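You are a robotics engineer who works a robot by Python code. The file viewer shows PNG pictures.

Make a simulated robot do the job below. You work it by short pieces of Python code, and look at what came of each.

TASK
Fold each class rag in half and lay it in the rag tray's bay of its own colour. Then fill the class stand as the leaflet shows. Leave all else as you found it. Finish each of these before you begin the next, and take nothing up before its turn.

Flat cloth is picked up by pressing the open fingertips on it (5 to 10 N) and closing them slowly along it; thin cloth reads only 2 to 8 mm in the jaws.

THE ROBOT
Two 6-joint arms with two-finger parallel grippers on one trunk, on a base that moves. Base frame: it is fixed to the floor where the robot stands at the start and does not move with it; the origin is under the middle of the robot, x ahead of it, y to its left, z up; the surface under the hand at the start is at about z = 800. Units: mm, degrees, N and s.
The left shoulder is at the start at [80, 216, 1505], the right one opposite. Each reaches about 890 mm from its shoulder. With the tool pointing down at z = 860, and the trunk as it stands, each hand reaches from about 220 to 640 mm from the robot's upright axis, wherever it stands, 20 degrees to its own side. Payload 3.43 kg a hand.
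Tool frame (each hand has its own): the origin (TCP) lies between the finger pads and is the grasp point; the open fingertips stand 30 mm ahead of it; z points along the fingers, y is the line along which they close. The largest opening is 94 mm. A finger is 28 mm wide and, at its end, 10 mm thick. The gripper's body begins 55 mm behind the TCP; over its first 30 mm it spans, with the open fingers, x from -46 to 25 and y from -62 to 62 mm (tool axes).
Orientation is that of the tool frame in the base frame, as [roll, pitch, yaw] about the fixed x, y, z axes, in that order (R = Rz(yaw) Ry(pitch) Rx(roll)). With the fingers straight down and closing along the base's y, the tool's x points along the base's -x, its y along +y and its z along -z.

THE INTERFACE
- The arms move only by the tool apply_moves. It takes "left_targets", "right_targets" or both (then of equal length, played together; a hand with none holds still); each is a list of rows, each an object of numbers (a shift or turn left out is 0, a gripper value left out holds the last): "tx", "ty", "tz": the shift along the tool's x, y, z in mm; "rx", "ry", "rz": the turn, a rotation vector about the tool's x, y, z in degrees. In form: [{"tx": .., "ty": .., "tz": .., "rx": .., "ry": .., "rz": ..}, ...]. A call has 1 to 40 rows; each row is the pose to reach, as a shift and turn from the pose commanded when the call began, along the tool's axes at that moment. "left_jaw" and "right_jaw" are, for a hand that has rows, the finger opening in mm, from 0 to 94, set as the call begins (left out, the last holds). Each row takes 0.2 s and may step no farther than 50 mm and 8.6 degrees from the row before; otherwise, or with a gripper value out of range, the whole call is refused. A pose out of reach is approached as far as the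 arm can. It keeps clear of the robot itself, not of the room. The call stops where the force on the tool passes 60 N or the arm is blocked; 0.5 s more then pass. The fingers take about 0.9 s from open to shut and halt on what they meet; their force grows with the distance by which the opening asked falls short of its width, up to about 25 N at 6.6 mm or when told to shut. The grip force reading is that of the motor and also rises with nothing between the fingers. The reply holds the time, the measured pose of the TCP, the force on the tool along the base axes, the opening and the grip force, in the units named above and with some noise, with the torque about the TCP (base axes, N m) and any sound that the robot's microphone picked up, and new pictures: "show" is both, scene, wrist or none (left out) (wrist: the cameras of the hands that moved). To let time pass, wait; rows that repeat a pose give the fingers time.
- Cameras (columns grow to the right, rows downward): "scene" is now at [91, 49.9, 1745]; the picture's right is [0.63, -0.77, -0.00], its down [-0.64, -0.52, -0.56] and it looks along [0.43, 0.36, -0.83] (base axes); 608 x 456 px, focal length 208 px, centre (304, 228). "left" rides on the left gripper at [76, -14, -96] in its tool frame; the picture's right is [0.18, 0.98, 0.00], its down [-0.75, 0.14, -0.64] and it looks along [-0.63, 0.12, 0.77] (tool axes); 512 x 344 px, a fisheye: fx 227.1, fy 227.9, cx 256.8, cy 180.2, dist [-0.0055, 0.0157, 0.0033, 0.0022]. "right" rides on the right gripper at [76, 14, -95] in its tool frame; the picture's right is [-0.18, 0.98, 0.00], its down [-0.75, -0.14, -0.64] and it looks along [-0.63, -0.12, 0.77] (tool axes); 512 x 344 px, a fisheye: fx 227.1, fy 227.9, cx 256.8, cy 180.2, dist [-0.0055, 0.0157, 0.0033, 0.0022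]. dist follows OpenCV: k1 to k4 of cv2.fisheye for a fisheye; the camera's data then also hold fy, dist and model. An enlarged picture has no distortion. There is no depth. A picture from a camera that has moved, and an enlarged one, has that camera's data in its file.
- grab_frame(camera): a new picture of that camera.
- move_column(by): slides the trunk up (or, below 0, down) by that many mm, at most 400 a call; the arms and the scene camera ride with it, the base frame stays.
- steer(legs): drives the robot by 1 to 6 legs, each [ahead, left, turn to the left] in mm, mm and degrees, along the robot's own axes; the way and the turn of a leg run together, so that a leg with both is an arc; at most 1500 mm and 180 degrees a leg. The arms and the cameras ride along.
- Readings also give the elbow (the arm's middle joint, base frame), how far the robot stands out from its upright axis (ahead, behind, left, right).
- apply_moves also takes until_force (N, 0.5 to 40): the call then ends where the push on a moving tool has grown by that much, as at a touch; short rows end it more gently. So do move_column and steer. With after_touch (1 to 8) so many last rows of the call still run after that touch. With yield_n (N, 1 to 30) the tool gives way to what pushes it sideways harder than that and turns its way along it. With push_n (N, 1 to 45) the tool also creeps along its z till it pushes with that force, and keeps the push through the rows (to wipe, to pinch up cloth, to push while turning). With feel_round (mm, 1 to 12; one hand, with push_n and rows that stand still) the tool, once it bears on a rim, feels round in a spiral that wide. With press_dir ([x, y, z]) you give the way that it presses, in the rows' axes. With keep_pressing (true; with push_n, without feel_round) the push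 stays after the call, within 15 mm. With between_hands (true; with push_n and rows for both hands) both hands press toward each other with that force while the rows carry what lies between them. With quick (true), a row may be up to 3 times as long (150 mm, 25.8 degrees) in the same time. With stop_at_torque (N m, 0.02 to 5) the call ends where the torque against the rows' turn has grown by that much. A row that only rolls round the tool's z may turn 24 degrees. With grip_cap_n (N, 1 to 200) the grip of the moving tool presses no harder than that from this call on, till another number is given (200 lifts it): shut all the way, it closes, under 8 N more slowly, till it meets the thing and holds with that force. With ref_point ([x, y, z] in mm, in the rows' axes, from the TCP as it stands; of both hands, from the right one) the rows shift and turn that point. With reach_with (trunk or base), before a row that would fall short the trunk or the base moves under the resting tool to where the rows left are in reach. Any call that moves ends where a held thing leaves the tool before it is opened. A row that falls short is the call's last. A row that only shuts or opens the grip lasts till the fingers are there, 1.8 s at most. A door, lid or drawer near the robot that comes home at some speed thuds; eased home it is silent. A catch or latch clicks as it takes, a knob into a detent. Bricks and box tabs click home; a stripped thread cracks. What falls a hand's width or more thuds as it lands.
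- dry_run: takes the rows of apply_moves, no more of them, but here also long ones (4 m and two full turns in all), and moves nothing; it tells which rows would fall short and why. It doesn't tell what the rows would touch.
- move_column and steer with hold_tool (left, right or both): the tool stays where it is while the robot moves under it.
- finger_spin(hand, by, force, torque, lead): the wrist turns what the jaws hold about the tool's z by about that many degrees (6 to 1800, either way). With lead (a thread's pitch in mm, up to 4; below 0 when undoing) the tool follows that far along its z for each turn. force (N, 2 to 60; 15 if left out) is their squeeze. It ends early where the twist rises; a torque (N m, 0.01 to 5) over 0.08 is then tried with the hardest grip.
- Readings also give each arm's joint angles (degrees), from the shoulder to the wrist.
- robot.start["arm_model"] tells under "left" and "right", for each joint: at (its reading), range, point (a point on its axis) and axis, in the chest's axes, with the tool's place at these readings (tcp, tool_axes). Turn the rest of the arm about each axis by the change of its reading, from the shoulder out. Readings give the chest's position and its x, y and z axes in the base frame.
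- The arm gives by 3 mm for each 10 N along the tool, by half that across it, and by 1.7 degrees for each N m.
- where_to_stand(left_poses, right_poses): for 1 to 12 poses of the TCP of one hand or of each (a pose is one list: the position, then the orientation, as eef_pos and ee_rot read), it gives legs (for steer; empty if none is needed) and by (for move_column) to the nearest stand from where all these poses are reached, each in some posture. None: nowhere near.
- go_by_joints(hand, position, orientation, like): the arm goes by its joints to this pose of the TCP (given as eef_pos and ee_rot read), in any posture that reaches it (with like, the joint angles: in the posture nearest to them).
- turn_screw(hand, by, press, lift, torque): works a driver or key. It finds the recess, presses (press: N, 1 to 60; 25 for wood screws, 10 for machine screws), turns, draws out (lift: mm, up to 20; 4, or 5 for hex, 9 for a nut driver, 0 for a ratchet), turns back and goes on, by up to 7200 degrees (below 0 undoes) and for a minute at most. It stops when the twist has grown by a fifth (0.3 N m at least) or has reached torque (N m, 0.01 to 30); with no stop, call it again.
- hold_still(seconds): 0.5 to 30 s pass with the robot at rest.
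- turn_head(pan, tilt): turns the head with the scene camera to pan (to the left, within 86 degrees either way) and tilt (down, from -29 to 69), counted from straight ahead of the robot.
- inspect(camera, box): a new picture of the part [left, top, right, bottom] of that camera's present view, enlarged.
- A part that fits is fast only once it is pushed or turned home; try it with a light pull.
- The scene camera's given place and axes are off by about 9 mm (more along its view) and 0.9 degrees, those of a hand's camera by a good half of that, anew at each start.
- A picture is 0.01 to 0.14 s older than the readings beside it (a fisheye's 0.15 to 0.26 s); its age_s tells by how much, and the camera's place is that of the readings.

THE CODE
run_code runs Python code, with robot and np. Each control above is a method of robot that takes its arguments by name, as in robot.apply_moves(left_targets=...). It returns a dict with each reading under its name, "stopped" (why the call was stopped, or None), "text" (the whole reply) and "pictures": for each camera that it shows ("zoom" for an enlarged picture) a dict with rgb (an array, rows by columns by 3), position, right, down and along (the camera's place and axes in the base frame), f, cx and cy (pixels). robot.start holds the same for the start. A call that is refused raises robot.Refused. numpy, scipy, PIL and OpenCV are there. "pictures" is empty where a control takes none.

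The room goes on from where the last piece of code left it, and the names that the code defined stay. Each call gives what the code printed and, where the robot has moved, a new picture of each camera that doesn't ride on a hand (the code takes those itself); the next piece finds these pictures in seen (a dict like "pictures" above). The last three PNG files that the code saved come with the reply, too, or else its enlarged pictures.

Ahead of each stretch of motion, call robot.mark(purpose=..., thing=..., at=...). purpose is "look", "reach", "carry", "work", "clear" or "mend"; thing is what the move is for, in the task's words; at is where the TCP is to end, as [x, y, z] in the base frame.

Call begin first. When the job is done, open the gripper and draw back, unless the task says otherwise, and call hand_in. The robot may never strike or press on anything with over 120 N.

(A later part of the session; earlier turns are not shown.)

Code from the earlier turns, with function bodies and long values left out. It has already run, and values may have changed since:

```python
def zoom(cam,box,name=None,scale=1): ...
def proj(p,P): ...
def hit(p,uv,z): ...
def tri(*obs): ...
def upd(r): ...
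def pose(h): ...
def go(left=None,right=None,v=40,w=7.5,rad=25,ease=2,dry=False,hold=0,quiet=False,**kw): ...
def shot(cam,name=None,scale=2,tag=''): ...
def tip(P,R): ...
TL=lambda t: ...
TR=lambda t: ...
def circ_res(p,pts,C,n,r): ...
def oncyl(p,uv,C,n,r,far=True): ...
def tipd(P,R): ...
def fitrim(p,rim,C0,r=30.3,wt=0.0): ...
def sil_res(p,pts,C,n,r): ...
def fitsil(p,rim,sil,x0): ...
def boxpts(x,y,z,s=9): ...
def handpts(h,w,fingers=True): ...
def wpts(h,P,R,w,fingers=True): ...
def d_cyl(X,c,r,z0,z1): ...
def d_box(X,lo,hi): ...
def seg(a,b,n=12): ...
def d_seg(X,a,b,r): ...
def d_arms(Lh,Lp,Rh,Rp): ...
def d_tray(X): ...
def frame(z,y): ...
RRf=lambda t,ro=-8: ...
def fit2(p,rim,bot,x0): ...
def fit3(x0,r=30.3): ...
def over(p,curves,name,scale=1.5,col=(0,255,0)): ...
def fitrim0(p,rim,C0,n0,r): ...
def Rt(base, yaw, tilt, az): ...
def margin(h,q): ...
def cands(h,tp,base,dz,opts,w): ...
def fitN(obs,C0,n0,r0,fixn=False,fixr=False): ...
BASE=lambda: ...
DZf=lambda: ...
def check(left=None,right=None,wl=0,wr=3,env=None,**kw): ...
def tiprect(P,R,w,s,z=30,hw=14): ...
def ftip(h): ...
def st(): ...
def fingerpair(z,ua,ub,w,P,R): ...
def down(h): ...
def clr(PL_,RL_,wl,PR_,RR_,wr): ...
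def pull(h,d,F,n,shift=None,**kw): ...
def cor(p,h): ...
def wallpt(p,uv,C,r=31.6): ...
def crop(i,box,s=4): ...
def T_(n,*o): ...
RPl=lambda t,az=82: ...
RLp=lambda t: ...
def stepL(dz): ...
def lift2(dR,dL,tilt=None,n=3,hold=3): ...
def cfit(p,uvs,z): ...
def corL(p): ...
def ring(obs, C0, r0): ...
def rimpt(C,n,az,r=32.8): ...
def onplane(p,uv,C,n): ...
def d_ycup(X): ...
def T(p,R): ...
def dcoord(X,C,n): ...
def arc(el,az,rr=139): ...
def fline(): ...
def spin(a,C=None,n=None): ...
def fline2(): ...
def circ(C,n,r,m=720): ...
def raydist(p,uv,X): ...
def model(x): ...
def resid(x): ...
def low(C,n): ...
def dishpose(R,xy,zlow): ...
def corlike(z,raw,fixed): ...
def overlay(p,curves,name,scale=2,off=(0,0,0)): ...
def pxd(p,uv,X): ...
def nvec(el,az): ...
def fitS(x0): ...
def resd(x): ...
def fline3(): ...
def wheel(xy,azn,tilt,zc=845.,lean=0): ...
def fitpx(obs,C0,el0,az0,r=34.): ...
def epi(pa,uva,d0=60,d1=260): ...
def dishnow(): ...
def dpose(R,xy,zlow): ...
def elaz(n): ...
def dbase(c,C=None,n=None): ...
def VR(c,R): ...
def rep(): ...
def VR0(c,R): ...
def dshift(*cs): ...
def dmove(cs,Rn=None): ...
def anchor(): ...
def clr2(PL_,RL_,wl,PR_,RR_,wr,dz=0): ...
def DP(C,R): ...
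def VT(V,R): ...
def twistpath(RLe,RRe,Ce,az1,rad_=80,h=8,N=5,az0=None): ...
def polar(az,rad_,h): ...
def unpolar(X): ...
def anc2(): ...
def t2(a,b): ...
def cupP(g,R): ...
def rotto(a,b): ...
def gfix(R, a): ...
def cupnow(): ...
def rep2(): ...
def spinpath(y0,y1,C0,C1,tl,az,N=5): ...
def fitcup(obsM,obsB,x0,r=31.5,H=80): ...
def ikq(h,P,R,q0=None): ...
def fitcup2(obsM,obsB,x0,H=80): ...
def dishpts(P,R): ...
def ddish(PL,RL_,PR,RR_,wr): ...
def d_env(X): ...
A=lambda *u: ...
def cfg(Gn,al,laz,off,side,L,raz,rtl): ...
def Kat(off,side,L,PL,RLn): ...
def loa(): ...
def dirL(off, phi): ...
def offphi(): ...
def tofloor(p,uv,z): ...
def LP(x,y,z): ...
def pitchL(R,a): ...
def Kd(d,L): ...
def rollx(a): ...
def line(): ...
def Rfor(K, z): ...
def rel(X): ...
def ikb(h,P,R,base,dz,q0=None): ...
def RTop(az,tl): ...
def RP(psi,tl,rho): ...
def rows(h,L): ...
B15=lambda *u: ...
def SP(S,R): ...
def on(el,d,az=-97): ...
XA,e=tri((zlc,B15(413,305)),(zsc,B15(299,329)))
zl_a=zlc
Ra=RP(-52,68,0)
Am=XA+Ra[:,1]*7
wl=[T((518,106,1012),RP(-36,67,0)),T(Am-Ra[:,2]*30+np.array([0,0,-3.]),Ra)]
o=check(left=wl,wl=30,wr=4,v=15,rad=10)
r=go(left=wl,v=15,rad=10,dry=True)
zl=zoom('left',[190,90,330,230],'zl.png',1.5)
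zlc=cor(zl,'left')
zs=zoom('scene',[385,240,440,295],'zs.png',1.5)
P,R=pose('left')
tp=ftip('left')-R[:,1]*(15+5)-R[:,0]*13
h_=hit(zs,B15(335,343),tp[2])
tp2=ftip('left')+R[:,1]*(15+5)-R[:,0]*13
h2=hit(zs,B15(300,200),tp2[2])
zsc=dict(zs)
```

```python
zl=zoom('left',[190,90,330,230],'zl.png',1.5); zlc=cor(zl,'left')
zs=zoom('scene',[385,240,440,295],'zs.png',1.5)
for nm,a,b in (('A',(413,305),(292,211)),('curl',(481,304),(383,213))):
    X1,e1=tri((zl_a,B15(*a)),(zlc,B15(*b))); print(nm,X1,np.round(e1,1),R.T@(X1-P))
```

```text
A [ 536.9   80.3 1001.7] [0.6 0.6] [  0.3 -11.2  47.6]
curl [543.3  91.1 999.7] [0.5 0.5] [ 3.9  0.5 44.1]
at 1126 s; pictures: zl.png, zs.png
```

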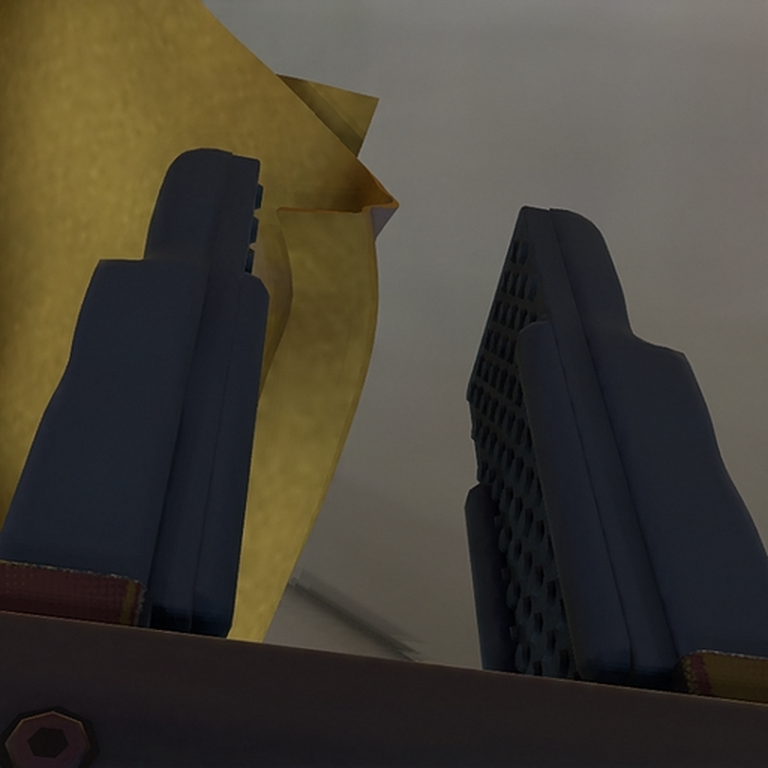

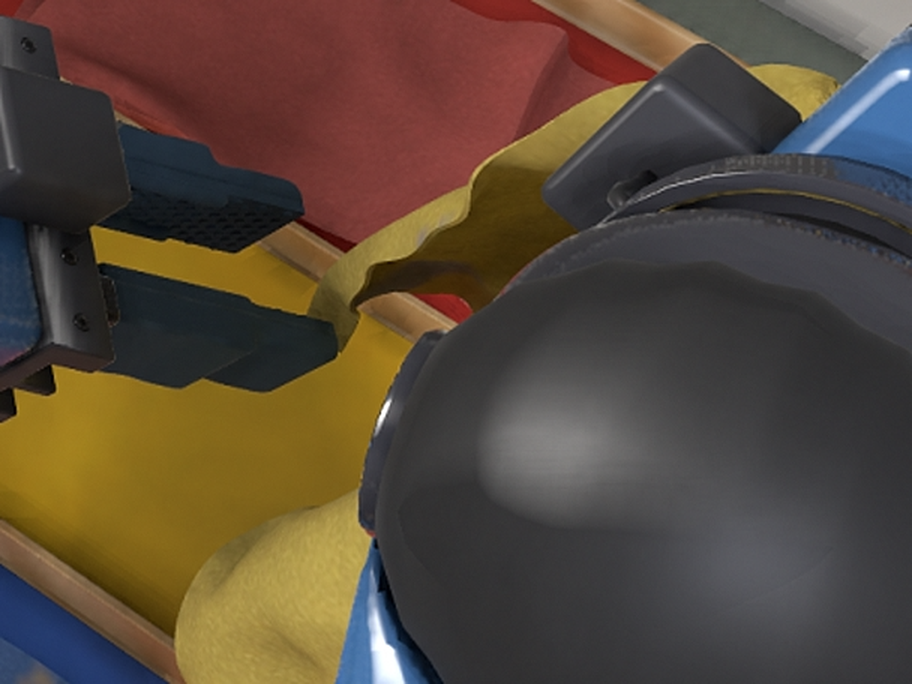

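```python
P,R=pose('left')
wl=[(P+R@np.array([-2,-6.5,4]),R),(P+R@np.array([-3,-7,37]),R)]
robot.mark(purpose='reach',thing='yellow rag corner',at=[float(x) for x in wl[-1][0]])
go(left=wl,v=12,rad=4,left_jaw=36)
zl=zoom('left',[190,90,330,230],'zl.png',1.5); zlc=cor(zl,'left')
zs=zoom('scene',[385,240,440,295],'zs.png',1.5)
P,R=pose('left'); print(np.array(proj(zlc,P+R@np.array([3,-5,8])))*1.5)
```

```text
t 1127.4 stopped: None chest [  -0.1   88.1 1421.2]
  left [ 535.    89.2 1009.6] [-179.8   68.   128.3] F [-0.2 -0.7  0.3] w 36.1 g 0.0 q [-11.  -1. 103.  50. -52. -54.]
  right [ 504.3   27.3 1200.7] [-122.     0.4 -102.2] F [-0.2  0.1 -0.9] w 2.7 g 12.9 q [-36.  10. 134. -40. -96. -63.]
  > left joints allow a turn about the tool's z of: [110.0, -220.0]
[329.5 380.7]
at 1127 s; pictures: scene, zl.png, zs.png
```

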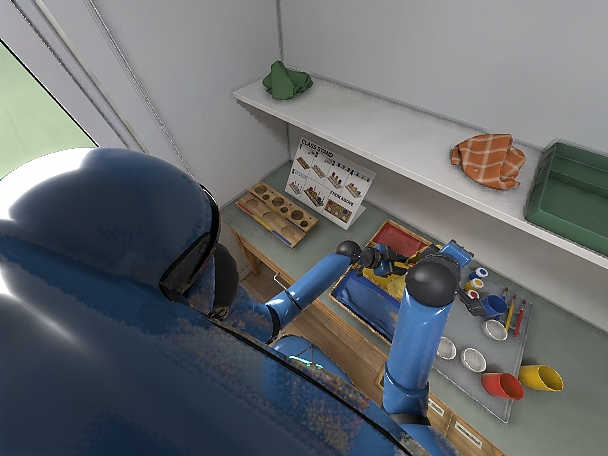

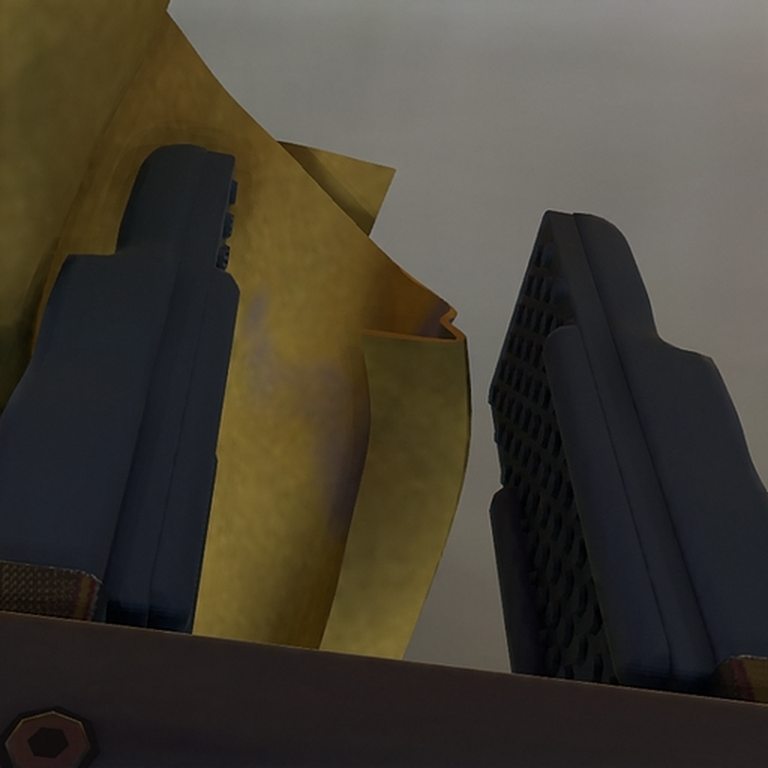

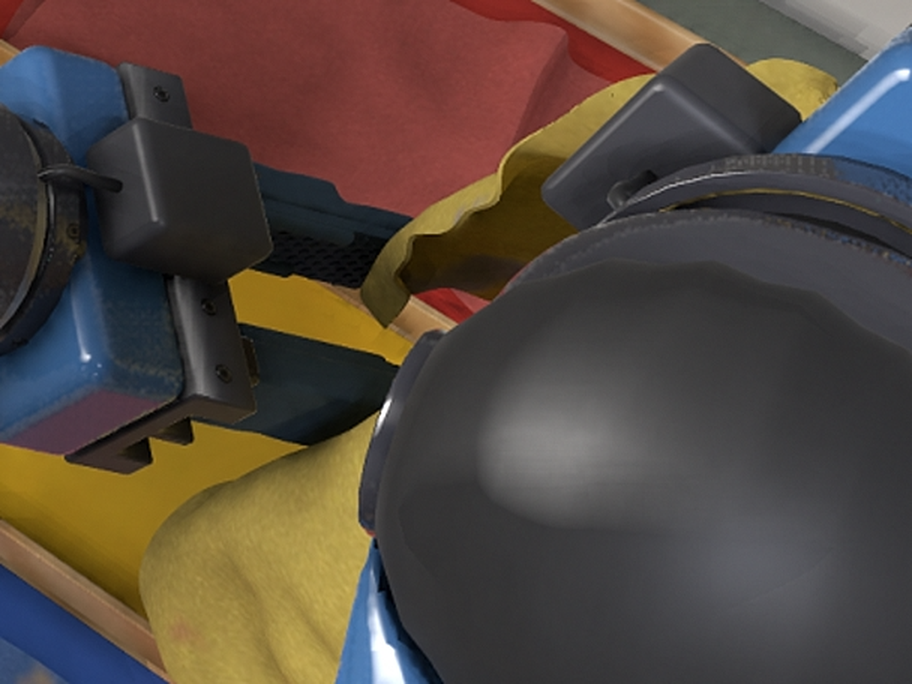

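```python
P,R=pose('left')
robot.mark(purpose='reach',thing='yellow rag corner',at=[float(x) for x in P+R@np.array([0,3,4])])
upd(robot.apply_moves(left_targets=[{'ty':1.5,'tz':2},{'ty':3,'tz':4},{'ty':3,'tz':4},{'ty':3,'tz':4},{'ty':3,'tz':4}],left_jaw=0,grip_cap_n=13)); st()
zl=zoom('left',[190,90,330,230],'zl.png',1.5); zlc=cor(zl,'left')
zs=zoom('scene',[385,240,440,295],'zs.png',1.5)
```

```text
t 1128.8 None | L tip [557.3  65.8 997.8] F [0.1, -0.5, 0.5] w 7.4 | R tip [ 529.3   22.1 1184.7] F [0.3, -1.1, -1.0] w 2.7
at 1129 s; pictures: scene, zl.png, zs.png
```

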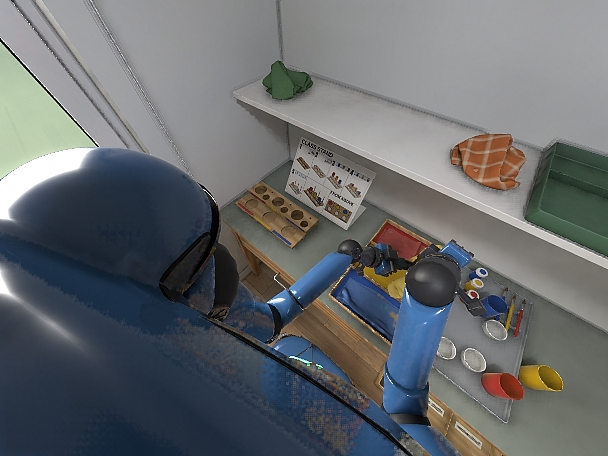

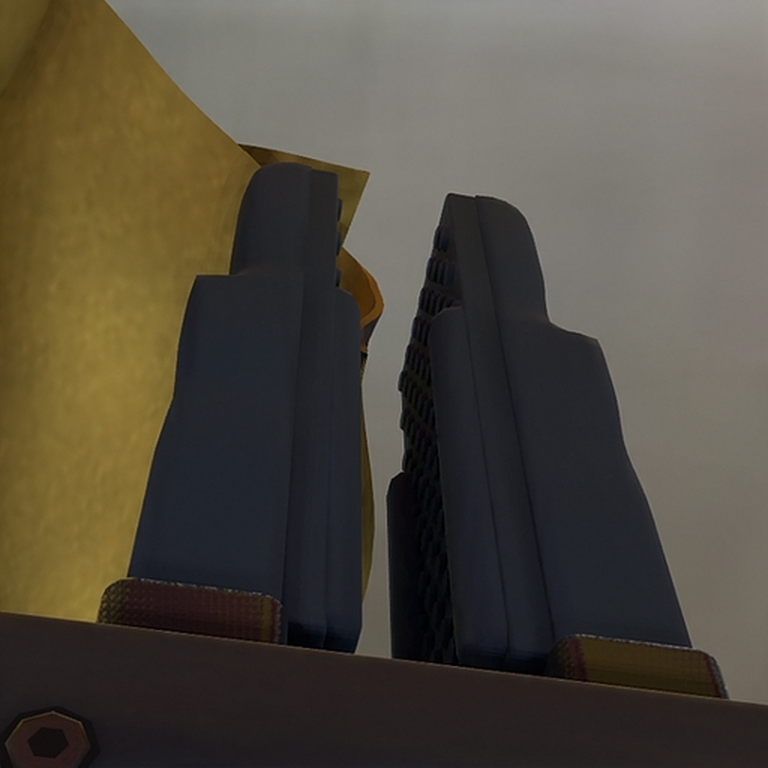

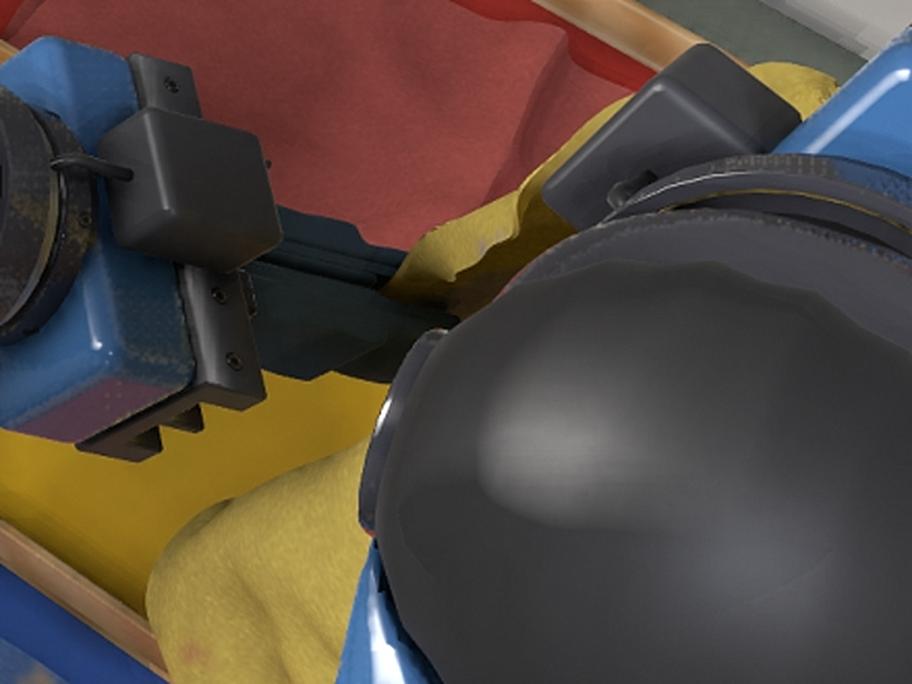

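```python
wl=[T((550,145,1050),RP(-28,60,45)),T((545,205,1120),RP(0,50,90))]
wr=[T((537,0,1152),RP(-6,54,-90)),T((545,-22,1120),RP(0,50,-90))]
o=check(left=wl,right=wr,wl=7,wr=3,v=22,rad=25)
assert o[:,3:].min()>-1 and o[:,2].min()>15 and o[:,:2].min()>15
r=go(left=wl,right=wr,v=22,rad=25,dry=True); assert 'every row' in r['text']
robot.mark(purpose='work',thing='yellow rag',at=[float(x) for x in wl[-1][0]])
go(left=wl,right=wr,v=22,rad=25)
pl=shot('left','l.png',1.8);pr=shot('right','r.png',1.8)
zs=zoom('scene',[340,200,490,340],'zs.png',1.5)
```

```text
rows 13 min envL,envR,arms,-ikL,-ikR [ 92.  92. 102.  -0.  -0.] at [12  9  3  2 11]
dry 13 rows: every row is in reach
t 1133.0 stopped: None chest [  -0.    87.9 1421.2]
  left [ 521.4  207.1 1139.1] [130.    0.2  90. ] F [ 0.2 -1.9 -1.2] w 2.3 g 12.0 q [-19.   4. 134. -14. -89. -77.]
  right [ 522.2  -23.  1137.8] [-130.    -0.3  -89.9] F [0.2 2.2 0.3] w 2.7 g 13.1 q [-20.   3. 134. -15. -89. -77.]
  > left joints allow a turn about the tool's z of: [90.0, -250.0]
  > right joints allow a turn about the tool's z of: [240.0, -90.0]
at 1134 s; pictures: scene, l.png, r.png, zs.png
```

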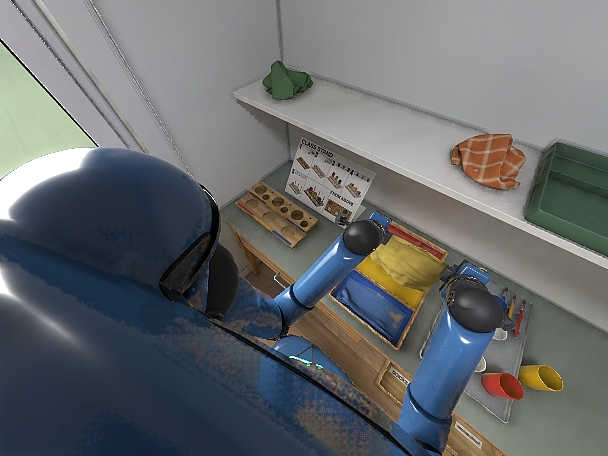

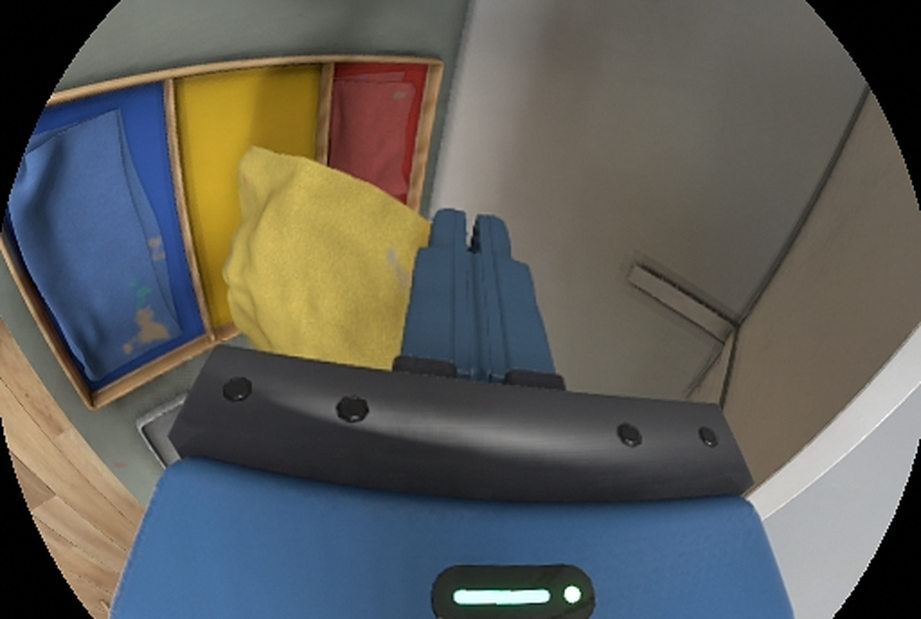

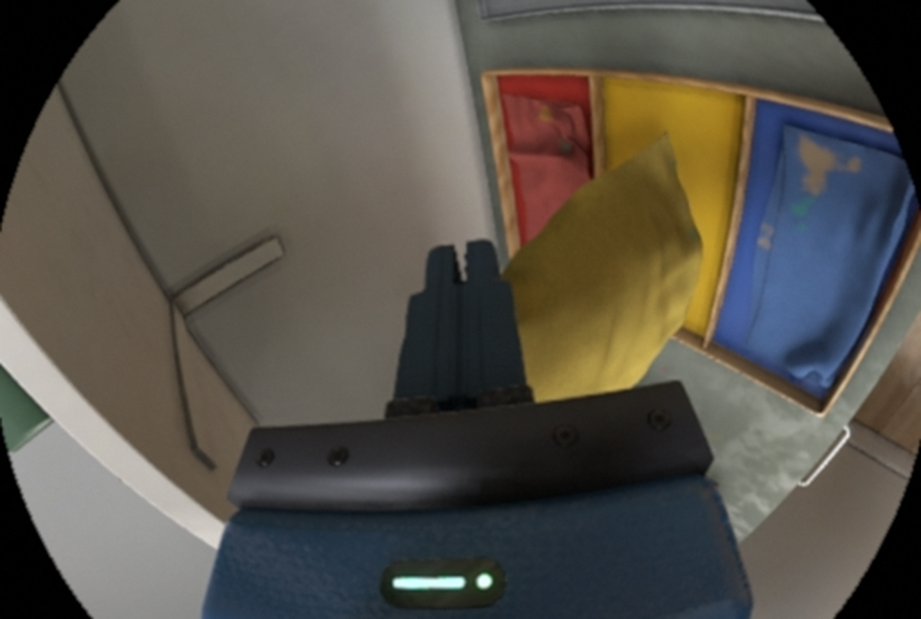

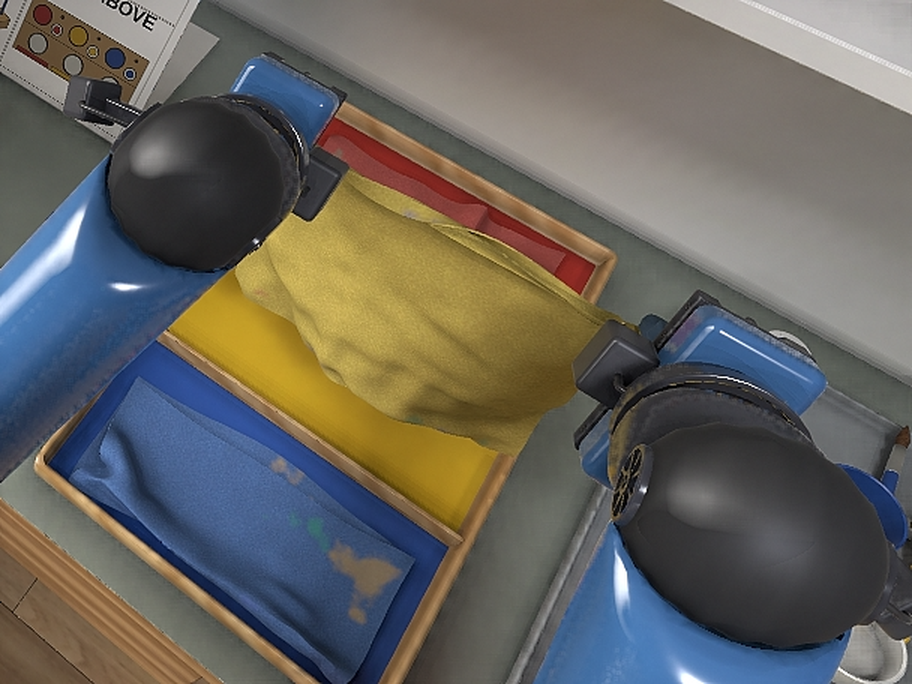

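```python
zs=zoom('scene',[362,222,462,302],'zs.png',1.5)
zl=zoom('left',[110,65,260,215],'zl.png',1.5); zlc=cor(zl,'left')
zr=zoom('right',[265,65,425,230],'zr.png',1.5); zrc=cor(zr,'right')
```

```text
at 1134 s; pictures: zs.png, zl.png, zr.png
```

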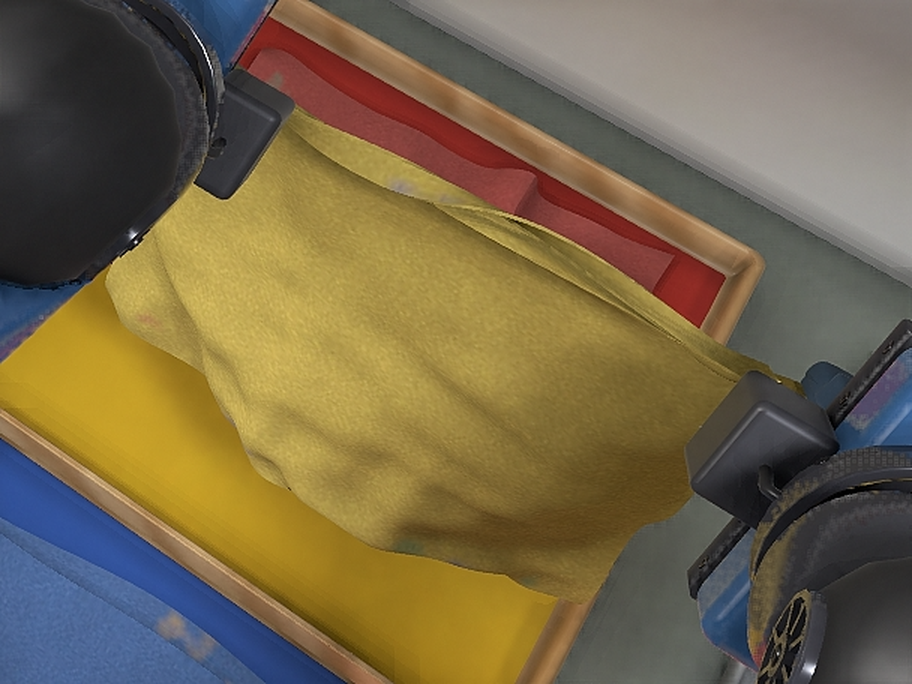

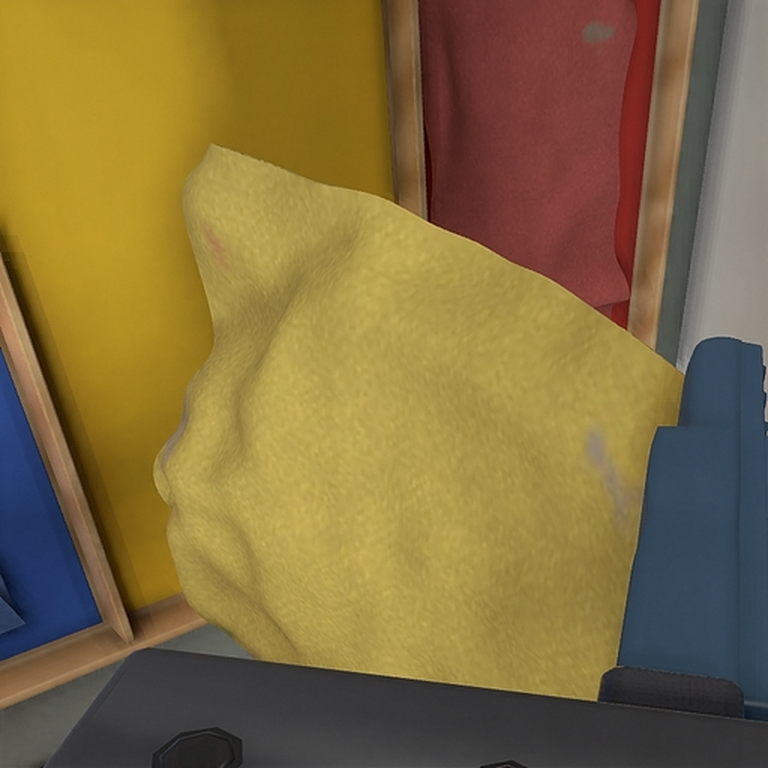

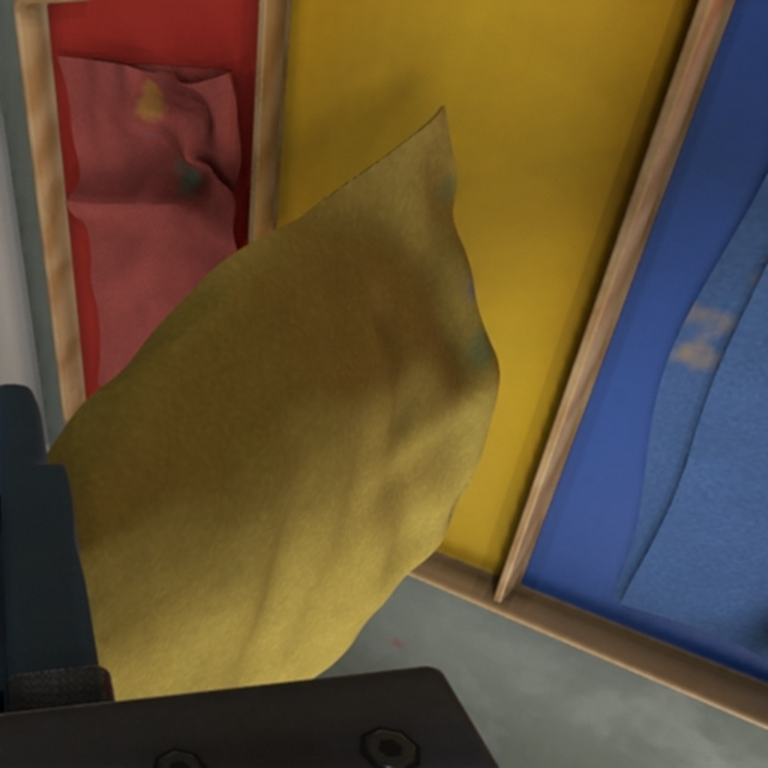

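```python
zsc=dict(zs); zsc['position']=np.array(zs['position'])+np.array([10,18,0])
print('BL',tri((zlc,B15(212,143)),(zsc,B15(110,268))))
print('BR',tri((zrc,B15(443,106)),(zsc,B15(597,603))))
print('green',tri((zrc,B15(480,352)),(zsc,B15(410,547))))
print('pink',tri((zlc,B15(215,243)),(zsc,B15(148,320))))
print('mid',tri((zlc,B15(170,505)),(zsc,B15(290,490))))
print('purple top',tri((zlc,B15(597,445)),(zsc,B15(400,187))))
print(ftip('left'),ftip('right'))
```

```text
BL (array([552.1, 194.6, 937.6]), [2.4258825657056584, 2.4258825657057477])
BR (array([549.6, -34.9, 935.4]), [1.2629626401285623, 1.2629626401287417])
green (array([523.4,  34. , 936.2]), [2.282081883120726, 2.2820818831208403])
pink (array([549.3, 167.6, 927.8]), [0.6340940208912027, 0.6340940208914141])
mid (array([525.8,  80.3, 913. ]), [0.9437004650883044, 0.9437004650884483])
purple top (array([ 628.9,  114.6, 1000.8]), [0.3568176901218531, 0.35681769012207537])
[ 544.4  207.  1119.8] [ 545.2  -23.1 1118.5]
at 1134 s; pictures: none, as the robot has not moved
```

```python
z1=zoom('scene',[382,226,427,260],'z1.png',1.5)
z2=zoom('scene',[415,243,460,277],'z2.png',1.5)
z3=zoom('left',[200,100,300,200],'z3.png',1.5)
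```

```text
at 1134 s; pictures: z1.png, z2.png, z3.png
```

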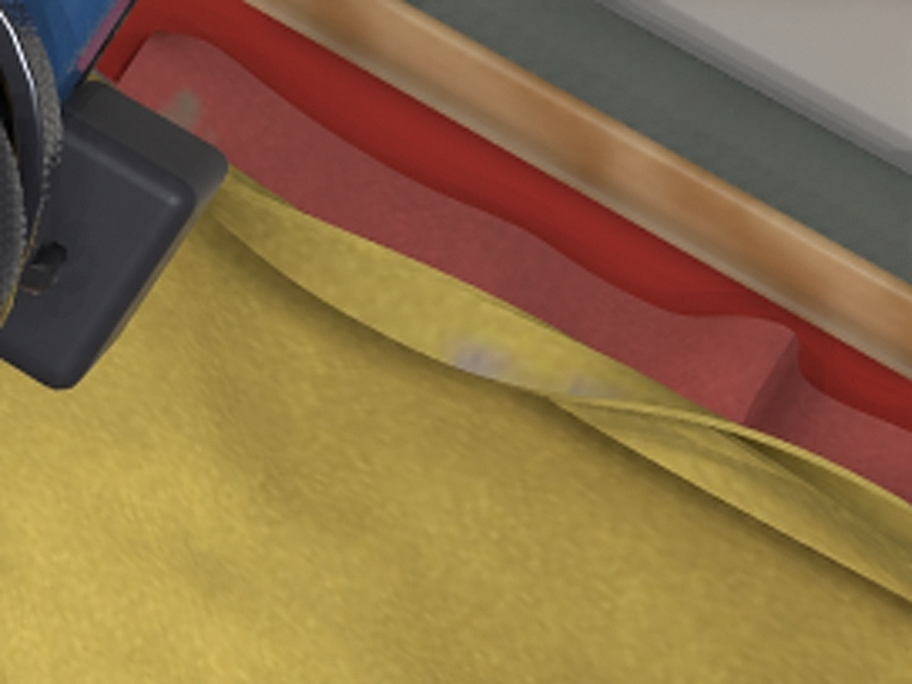

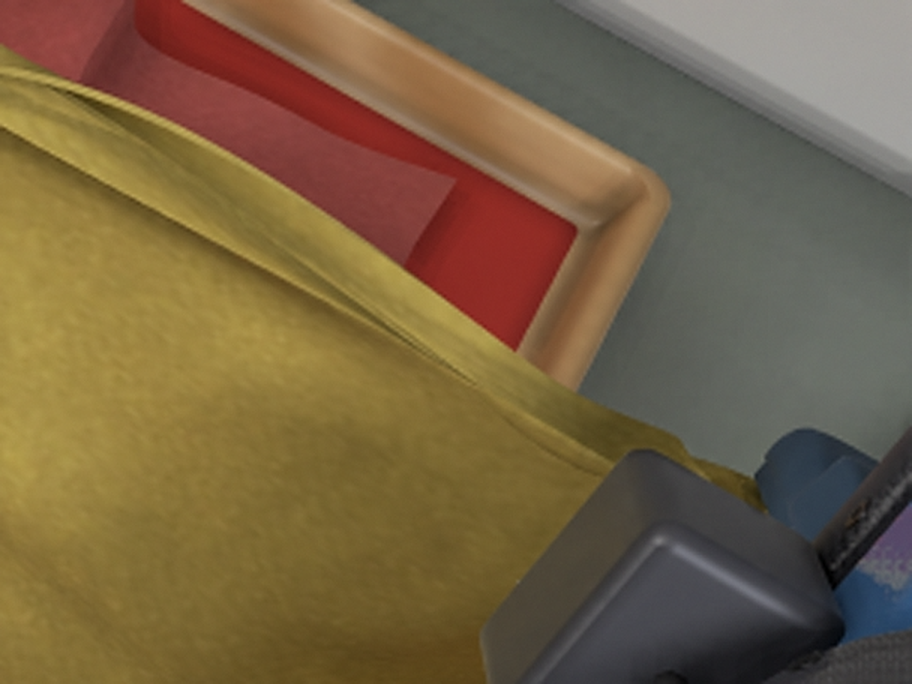

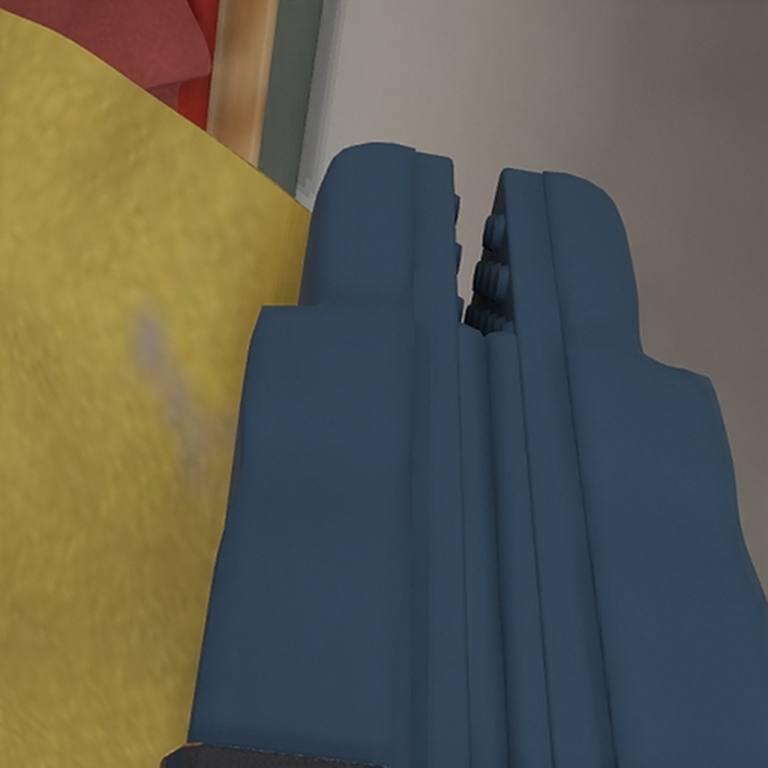

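```python
def both(pts,yl=216,yr=-7):
    return [T((x,yl,z),RP(0,t,90)) for x,z,t in pts],[T((x,yr,z),RP(0,t,-90)) for x,z,t in pts]
wl,wr=both([(548,1035,46)])
o=check(left=wl,right=wr,wl=3,wr=3,v=18)
assert o[:,3:].min()>-1 and o[:,2].min()>15 and o[:,:2].min()>15
robot.mark(purpose='carry',thing='yellow rag',at=[float(x) for x in wl[-1][0]])
go(left=wl,right=wr,v=18,ease=3)
zs=zoom('scene',[352,225,452,305],'zs.png',1.5)
zl=zoom('left',[90,45,260,215],'zl.png',1.5); zlc=cor(zl,'left')
zr=zoom('right',[265,45,445,230],'zr.png',1.5); zrc=cor(zr,'right')
```

```text
rows 7 min envL,envR,arms,-ikL,-ikR [ 95.  95. 123.  -0.  -0.] at [0 0 6 6 0]
t 1136.3 stopped: None chest [  -0.    88.2 1421.2]
  left [ 528.   215.5 1056.7] [133.6  -0.5  90.2] F [ 0.3 -1.1  0.2] w 2.3 g 12.6 q [-17.  -2. 124. -12. -78. -76.]
  right [ 525.2   -6.2 1056.5] [-133.9    0.   -90. ] F [0.3 0.2 0.4] w 2.7 g 13.0 q [-22.  -1. 123. -16. -79. -71.]
  > left joints allow a turn about the tool's z of: [90.0, -240.0]
  > right joints allow a turn about the tool's z of: [240.0, -100.0]
at 1137 s; pictures: scene, zs.png, zl.png, zr.png
```

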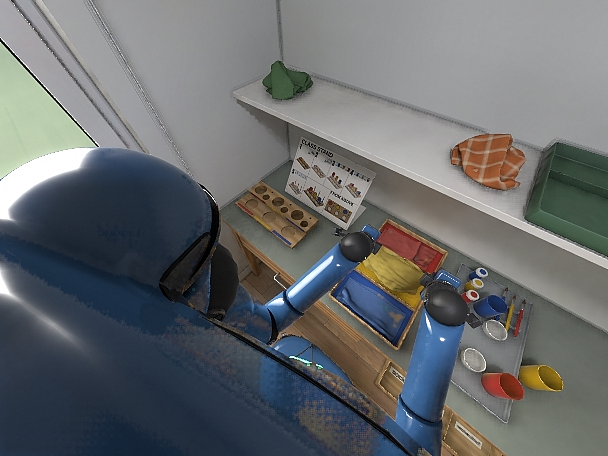

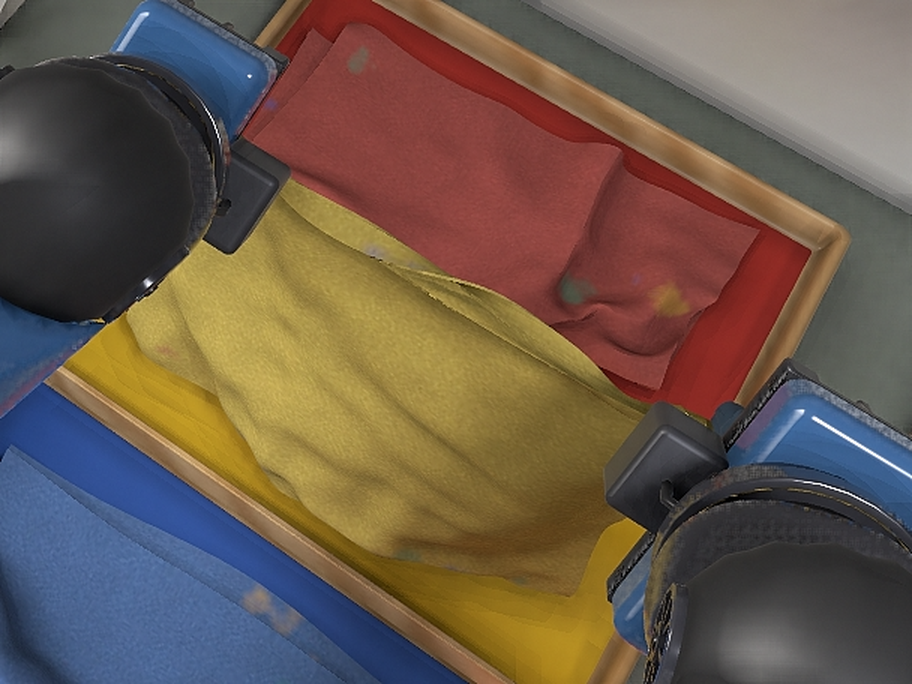

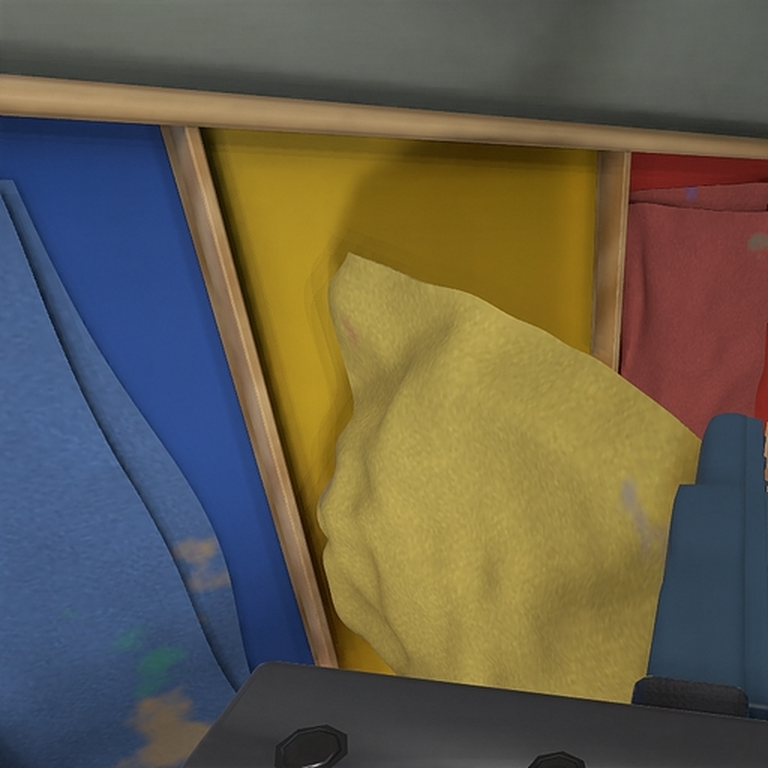

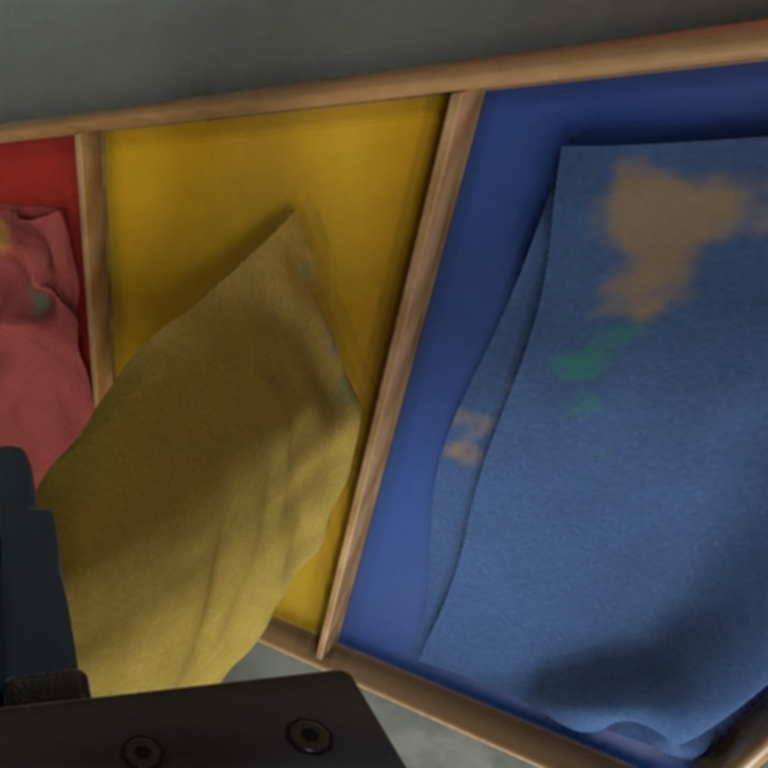

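```python
d1=hit(zlc,B15(320,665),826); print('divider',hit(zlc,B15(183,130),826),d1,hit(zrc,B15(467,92),826),hit(zrc,B15(328,650),826),'far',hit(zlc,B15(622,155),826),hit(zrc,B15(85,135),826))
print('side rims',hit(zlc,B15(400,136),826),hit(zrc,B15(300,110),826))
zsc=dict(zs); zsc['position']=np.array(zs['position'])+np.array([10,18,0])
print('scene div',hit(zsc,B15(290,543),826))
print('BR',tri((zrc,B15(293,208)),(zsc,B15(575,596))))
print('green',tri((zrc,B15(343,388)),(zsc,B15(410,555))))
print('pink',tri((zlc,B15(350,328)),(zsc,B15(165,349))))
print('mid',tri((zlc,B15(326,540)),(zsc,B15(297,499))))
for z in (830,850): print(hit(zlc,B15(350,253),z))
z1=zoom('left',[130,80,200,190],'z1.png',1.5)
z2=zoom('right',[320,80,390,190],'z2.png',1.5)
z3=zoom('scene',[372,270,422,300],'z3.png',1.5)
```

```text
divider [520.2 234.8 826. ] [517.2  23.5 826. ] [520.9 -50.7 826. ] [520.2 215.8 826. ] far [677.7 235.  826. ] [677.1 -50.6 826. ]
side rims [582.9 236.7 826. ] [574.4 -50.9 826. ]
scene div [512.5  85.4 826. ]
BR (array([562.3, -23.6, 848.7]), [0.1889302758224834, 0.18893027582255248])
green (array([531.9,  42.5, 849.4]), [0.658563592803404, 0.658563592803267])
pink (array([551. , 181.1, 842.9]), [1.1860907882914429, 1.1860907882916112])
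mid (array([530.1,  93.6, 833. ]), [0.2379172986894148, 0.23791729868951517])
[558.9 201.9 830. ]
[551.1 207.9 850. ]
at 1137 s; pictures: z1.png, z2.png, z3.png
```

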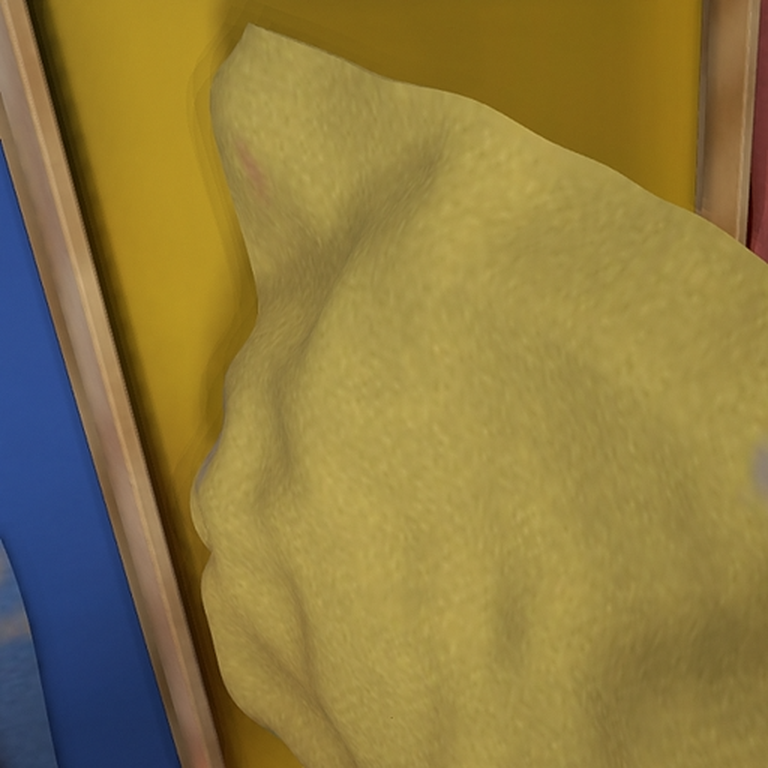

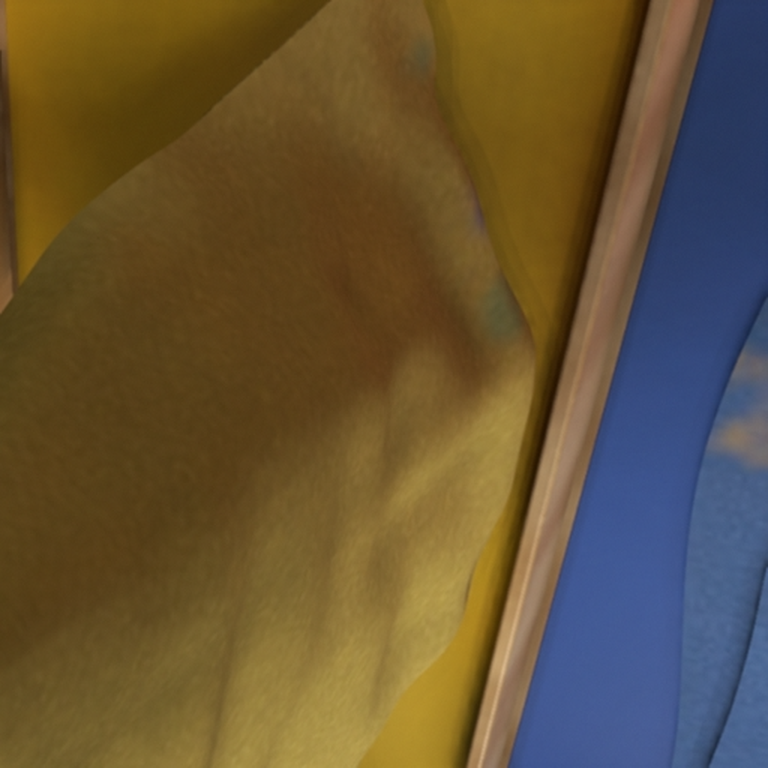

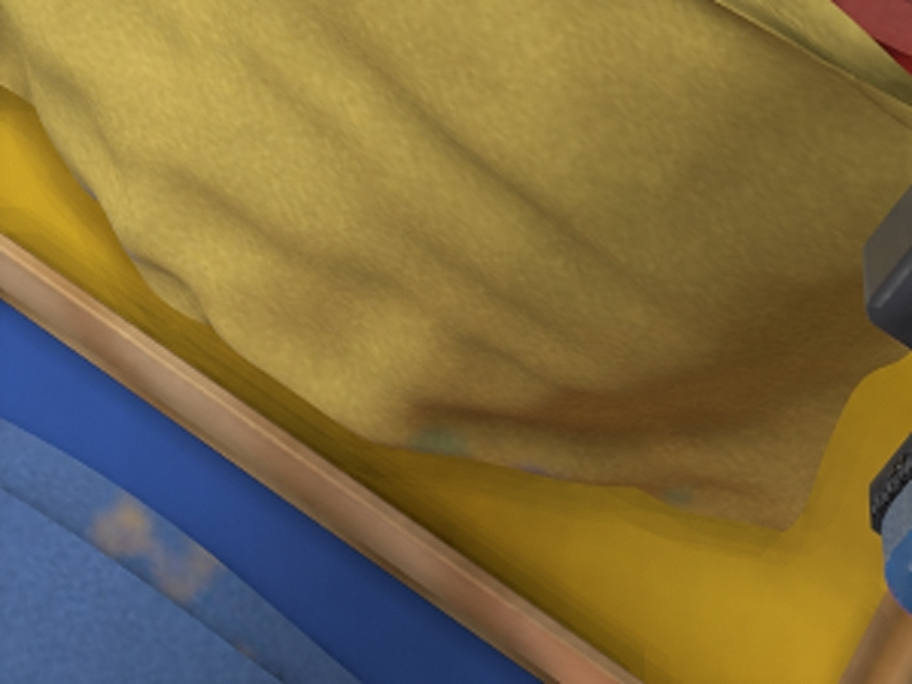

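```python
wl,wr=both([(512,1036,46),(514,1010,46),(570,1000,46),(622,958,46)])
o=check(left=wl,right=wr,wl=3,wr=3,v=14,rad=12)
assert o[:,3:].min()>-1 and o[:,2].min()>15 and o[:,:2].min()>15
r=go(left=wl,right=wr,v=14,rad=12,dry=True); assert 'every row' in r['text']
robot.mark(purpose='work',thing='yellow rag',at=[float(x) for x in wl[-1][0]])
go(left=wl,right=wr,v=14,rad=12)
zs=zoom('scene',[345,215,455,315],'zs.png',1.5)
pl=shot('left','l.png',1.8);pr=shot('right','r.png',1.8)
```

```text
rows 16 min envL,envR,arms,-ikL,-ikR [124. 124. 120.  -0.  -0.] at [15 15  0  0  0]
dry 16 rows: every row is in reach
t 1140.1 stopped: None chest [  -0.    88.2 1421.2]
  left [600.6 216.4 977.1] [134.3   0.4  89.6] F [-0.3  0.8 -0.5] w 2.3 g 12.4 q [-13.   5. 101. -10. -62. -76.]
  right [603.6  -8.6 977.5] [-133.9    0.   -90. ] F [-0.5 -0.1  0.4] w 2.7 g 13.2 q [-17.   7. 100. -14. -62. -71.]
  > left joints allow a turn about the tool's z of: [90.0, -240.0]
  > right joints allow a turn about the tool's z of: [240.0, -100.0]
at 1140 s; pictures: scene, zs.png, l.png, r.png
```

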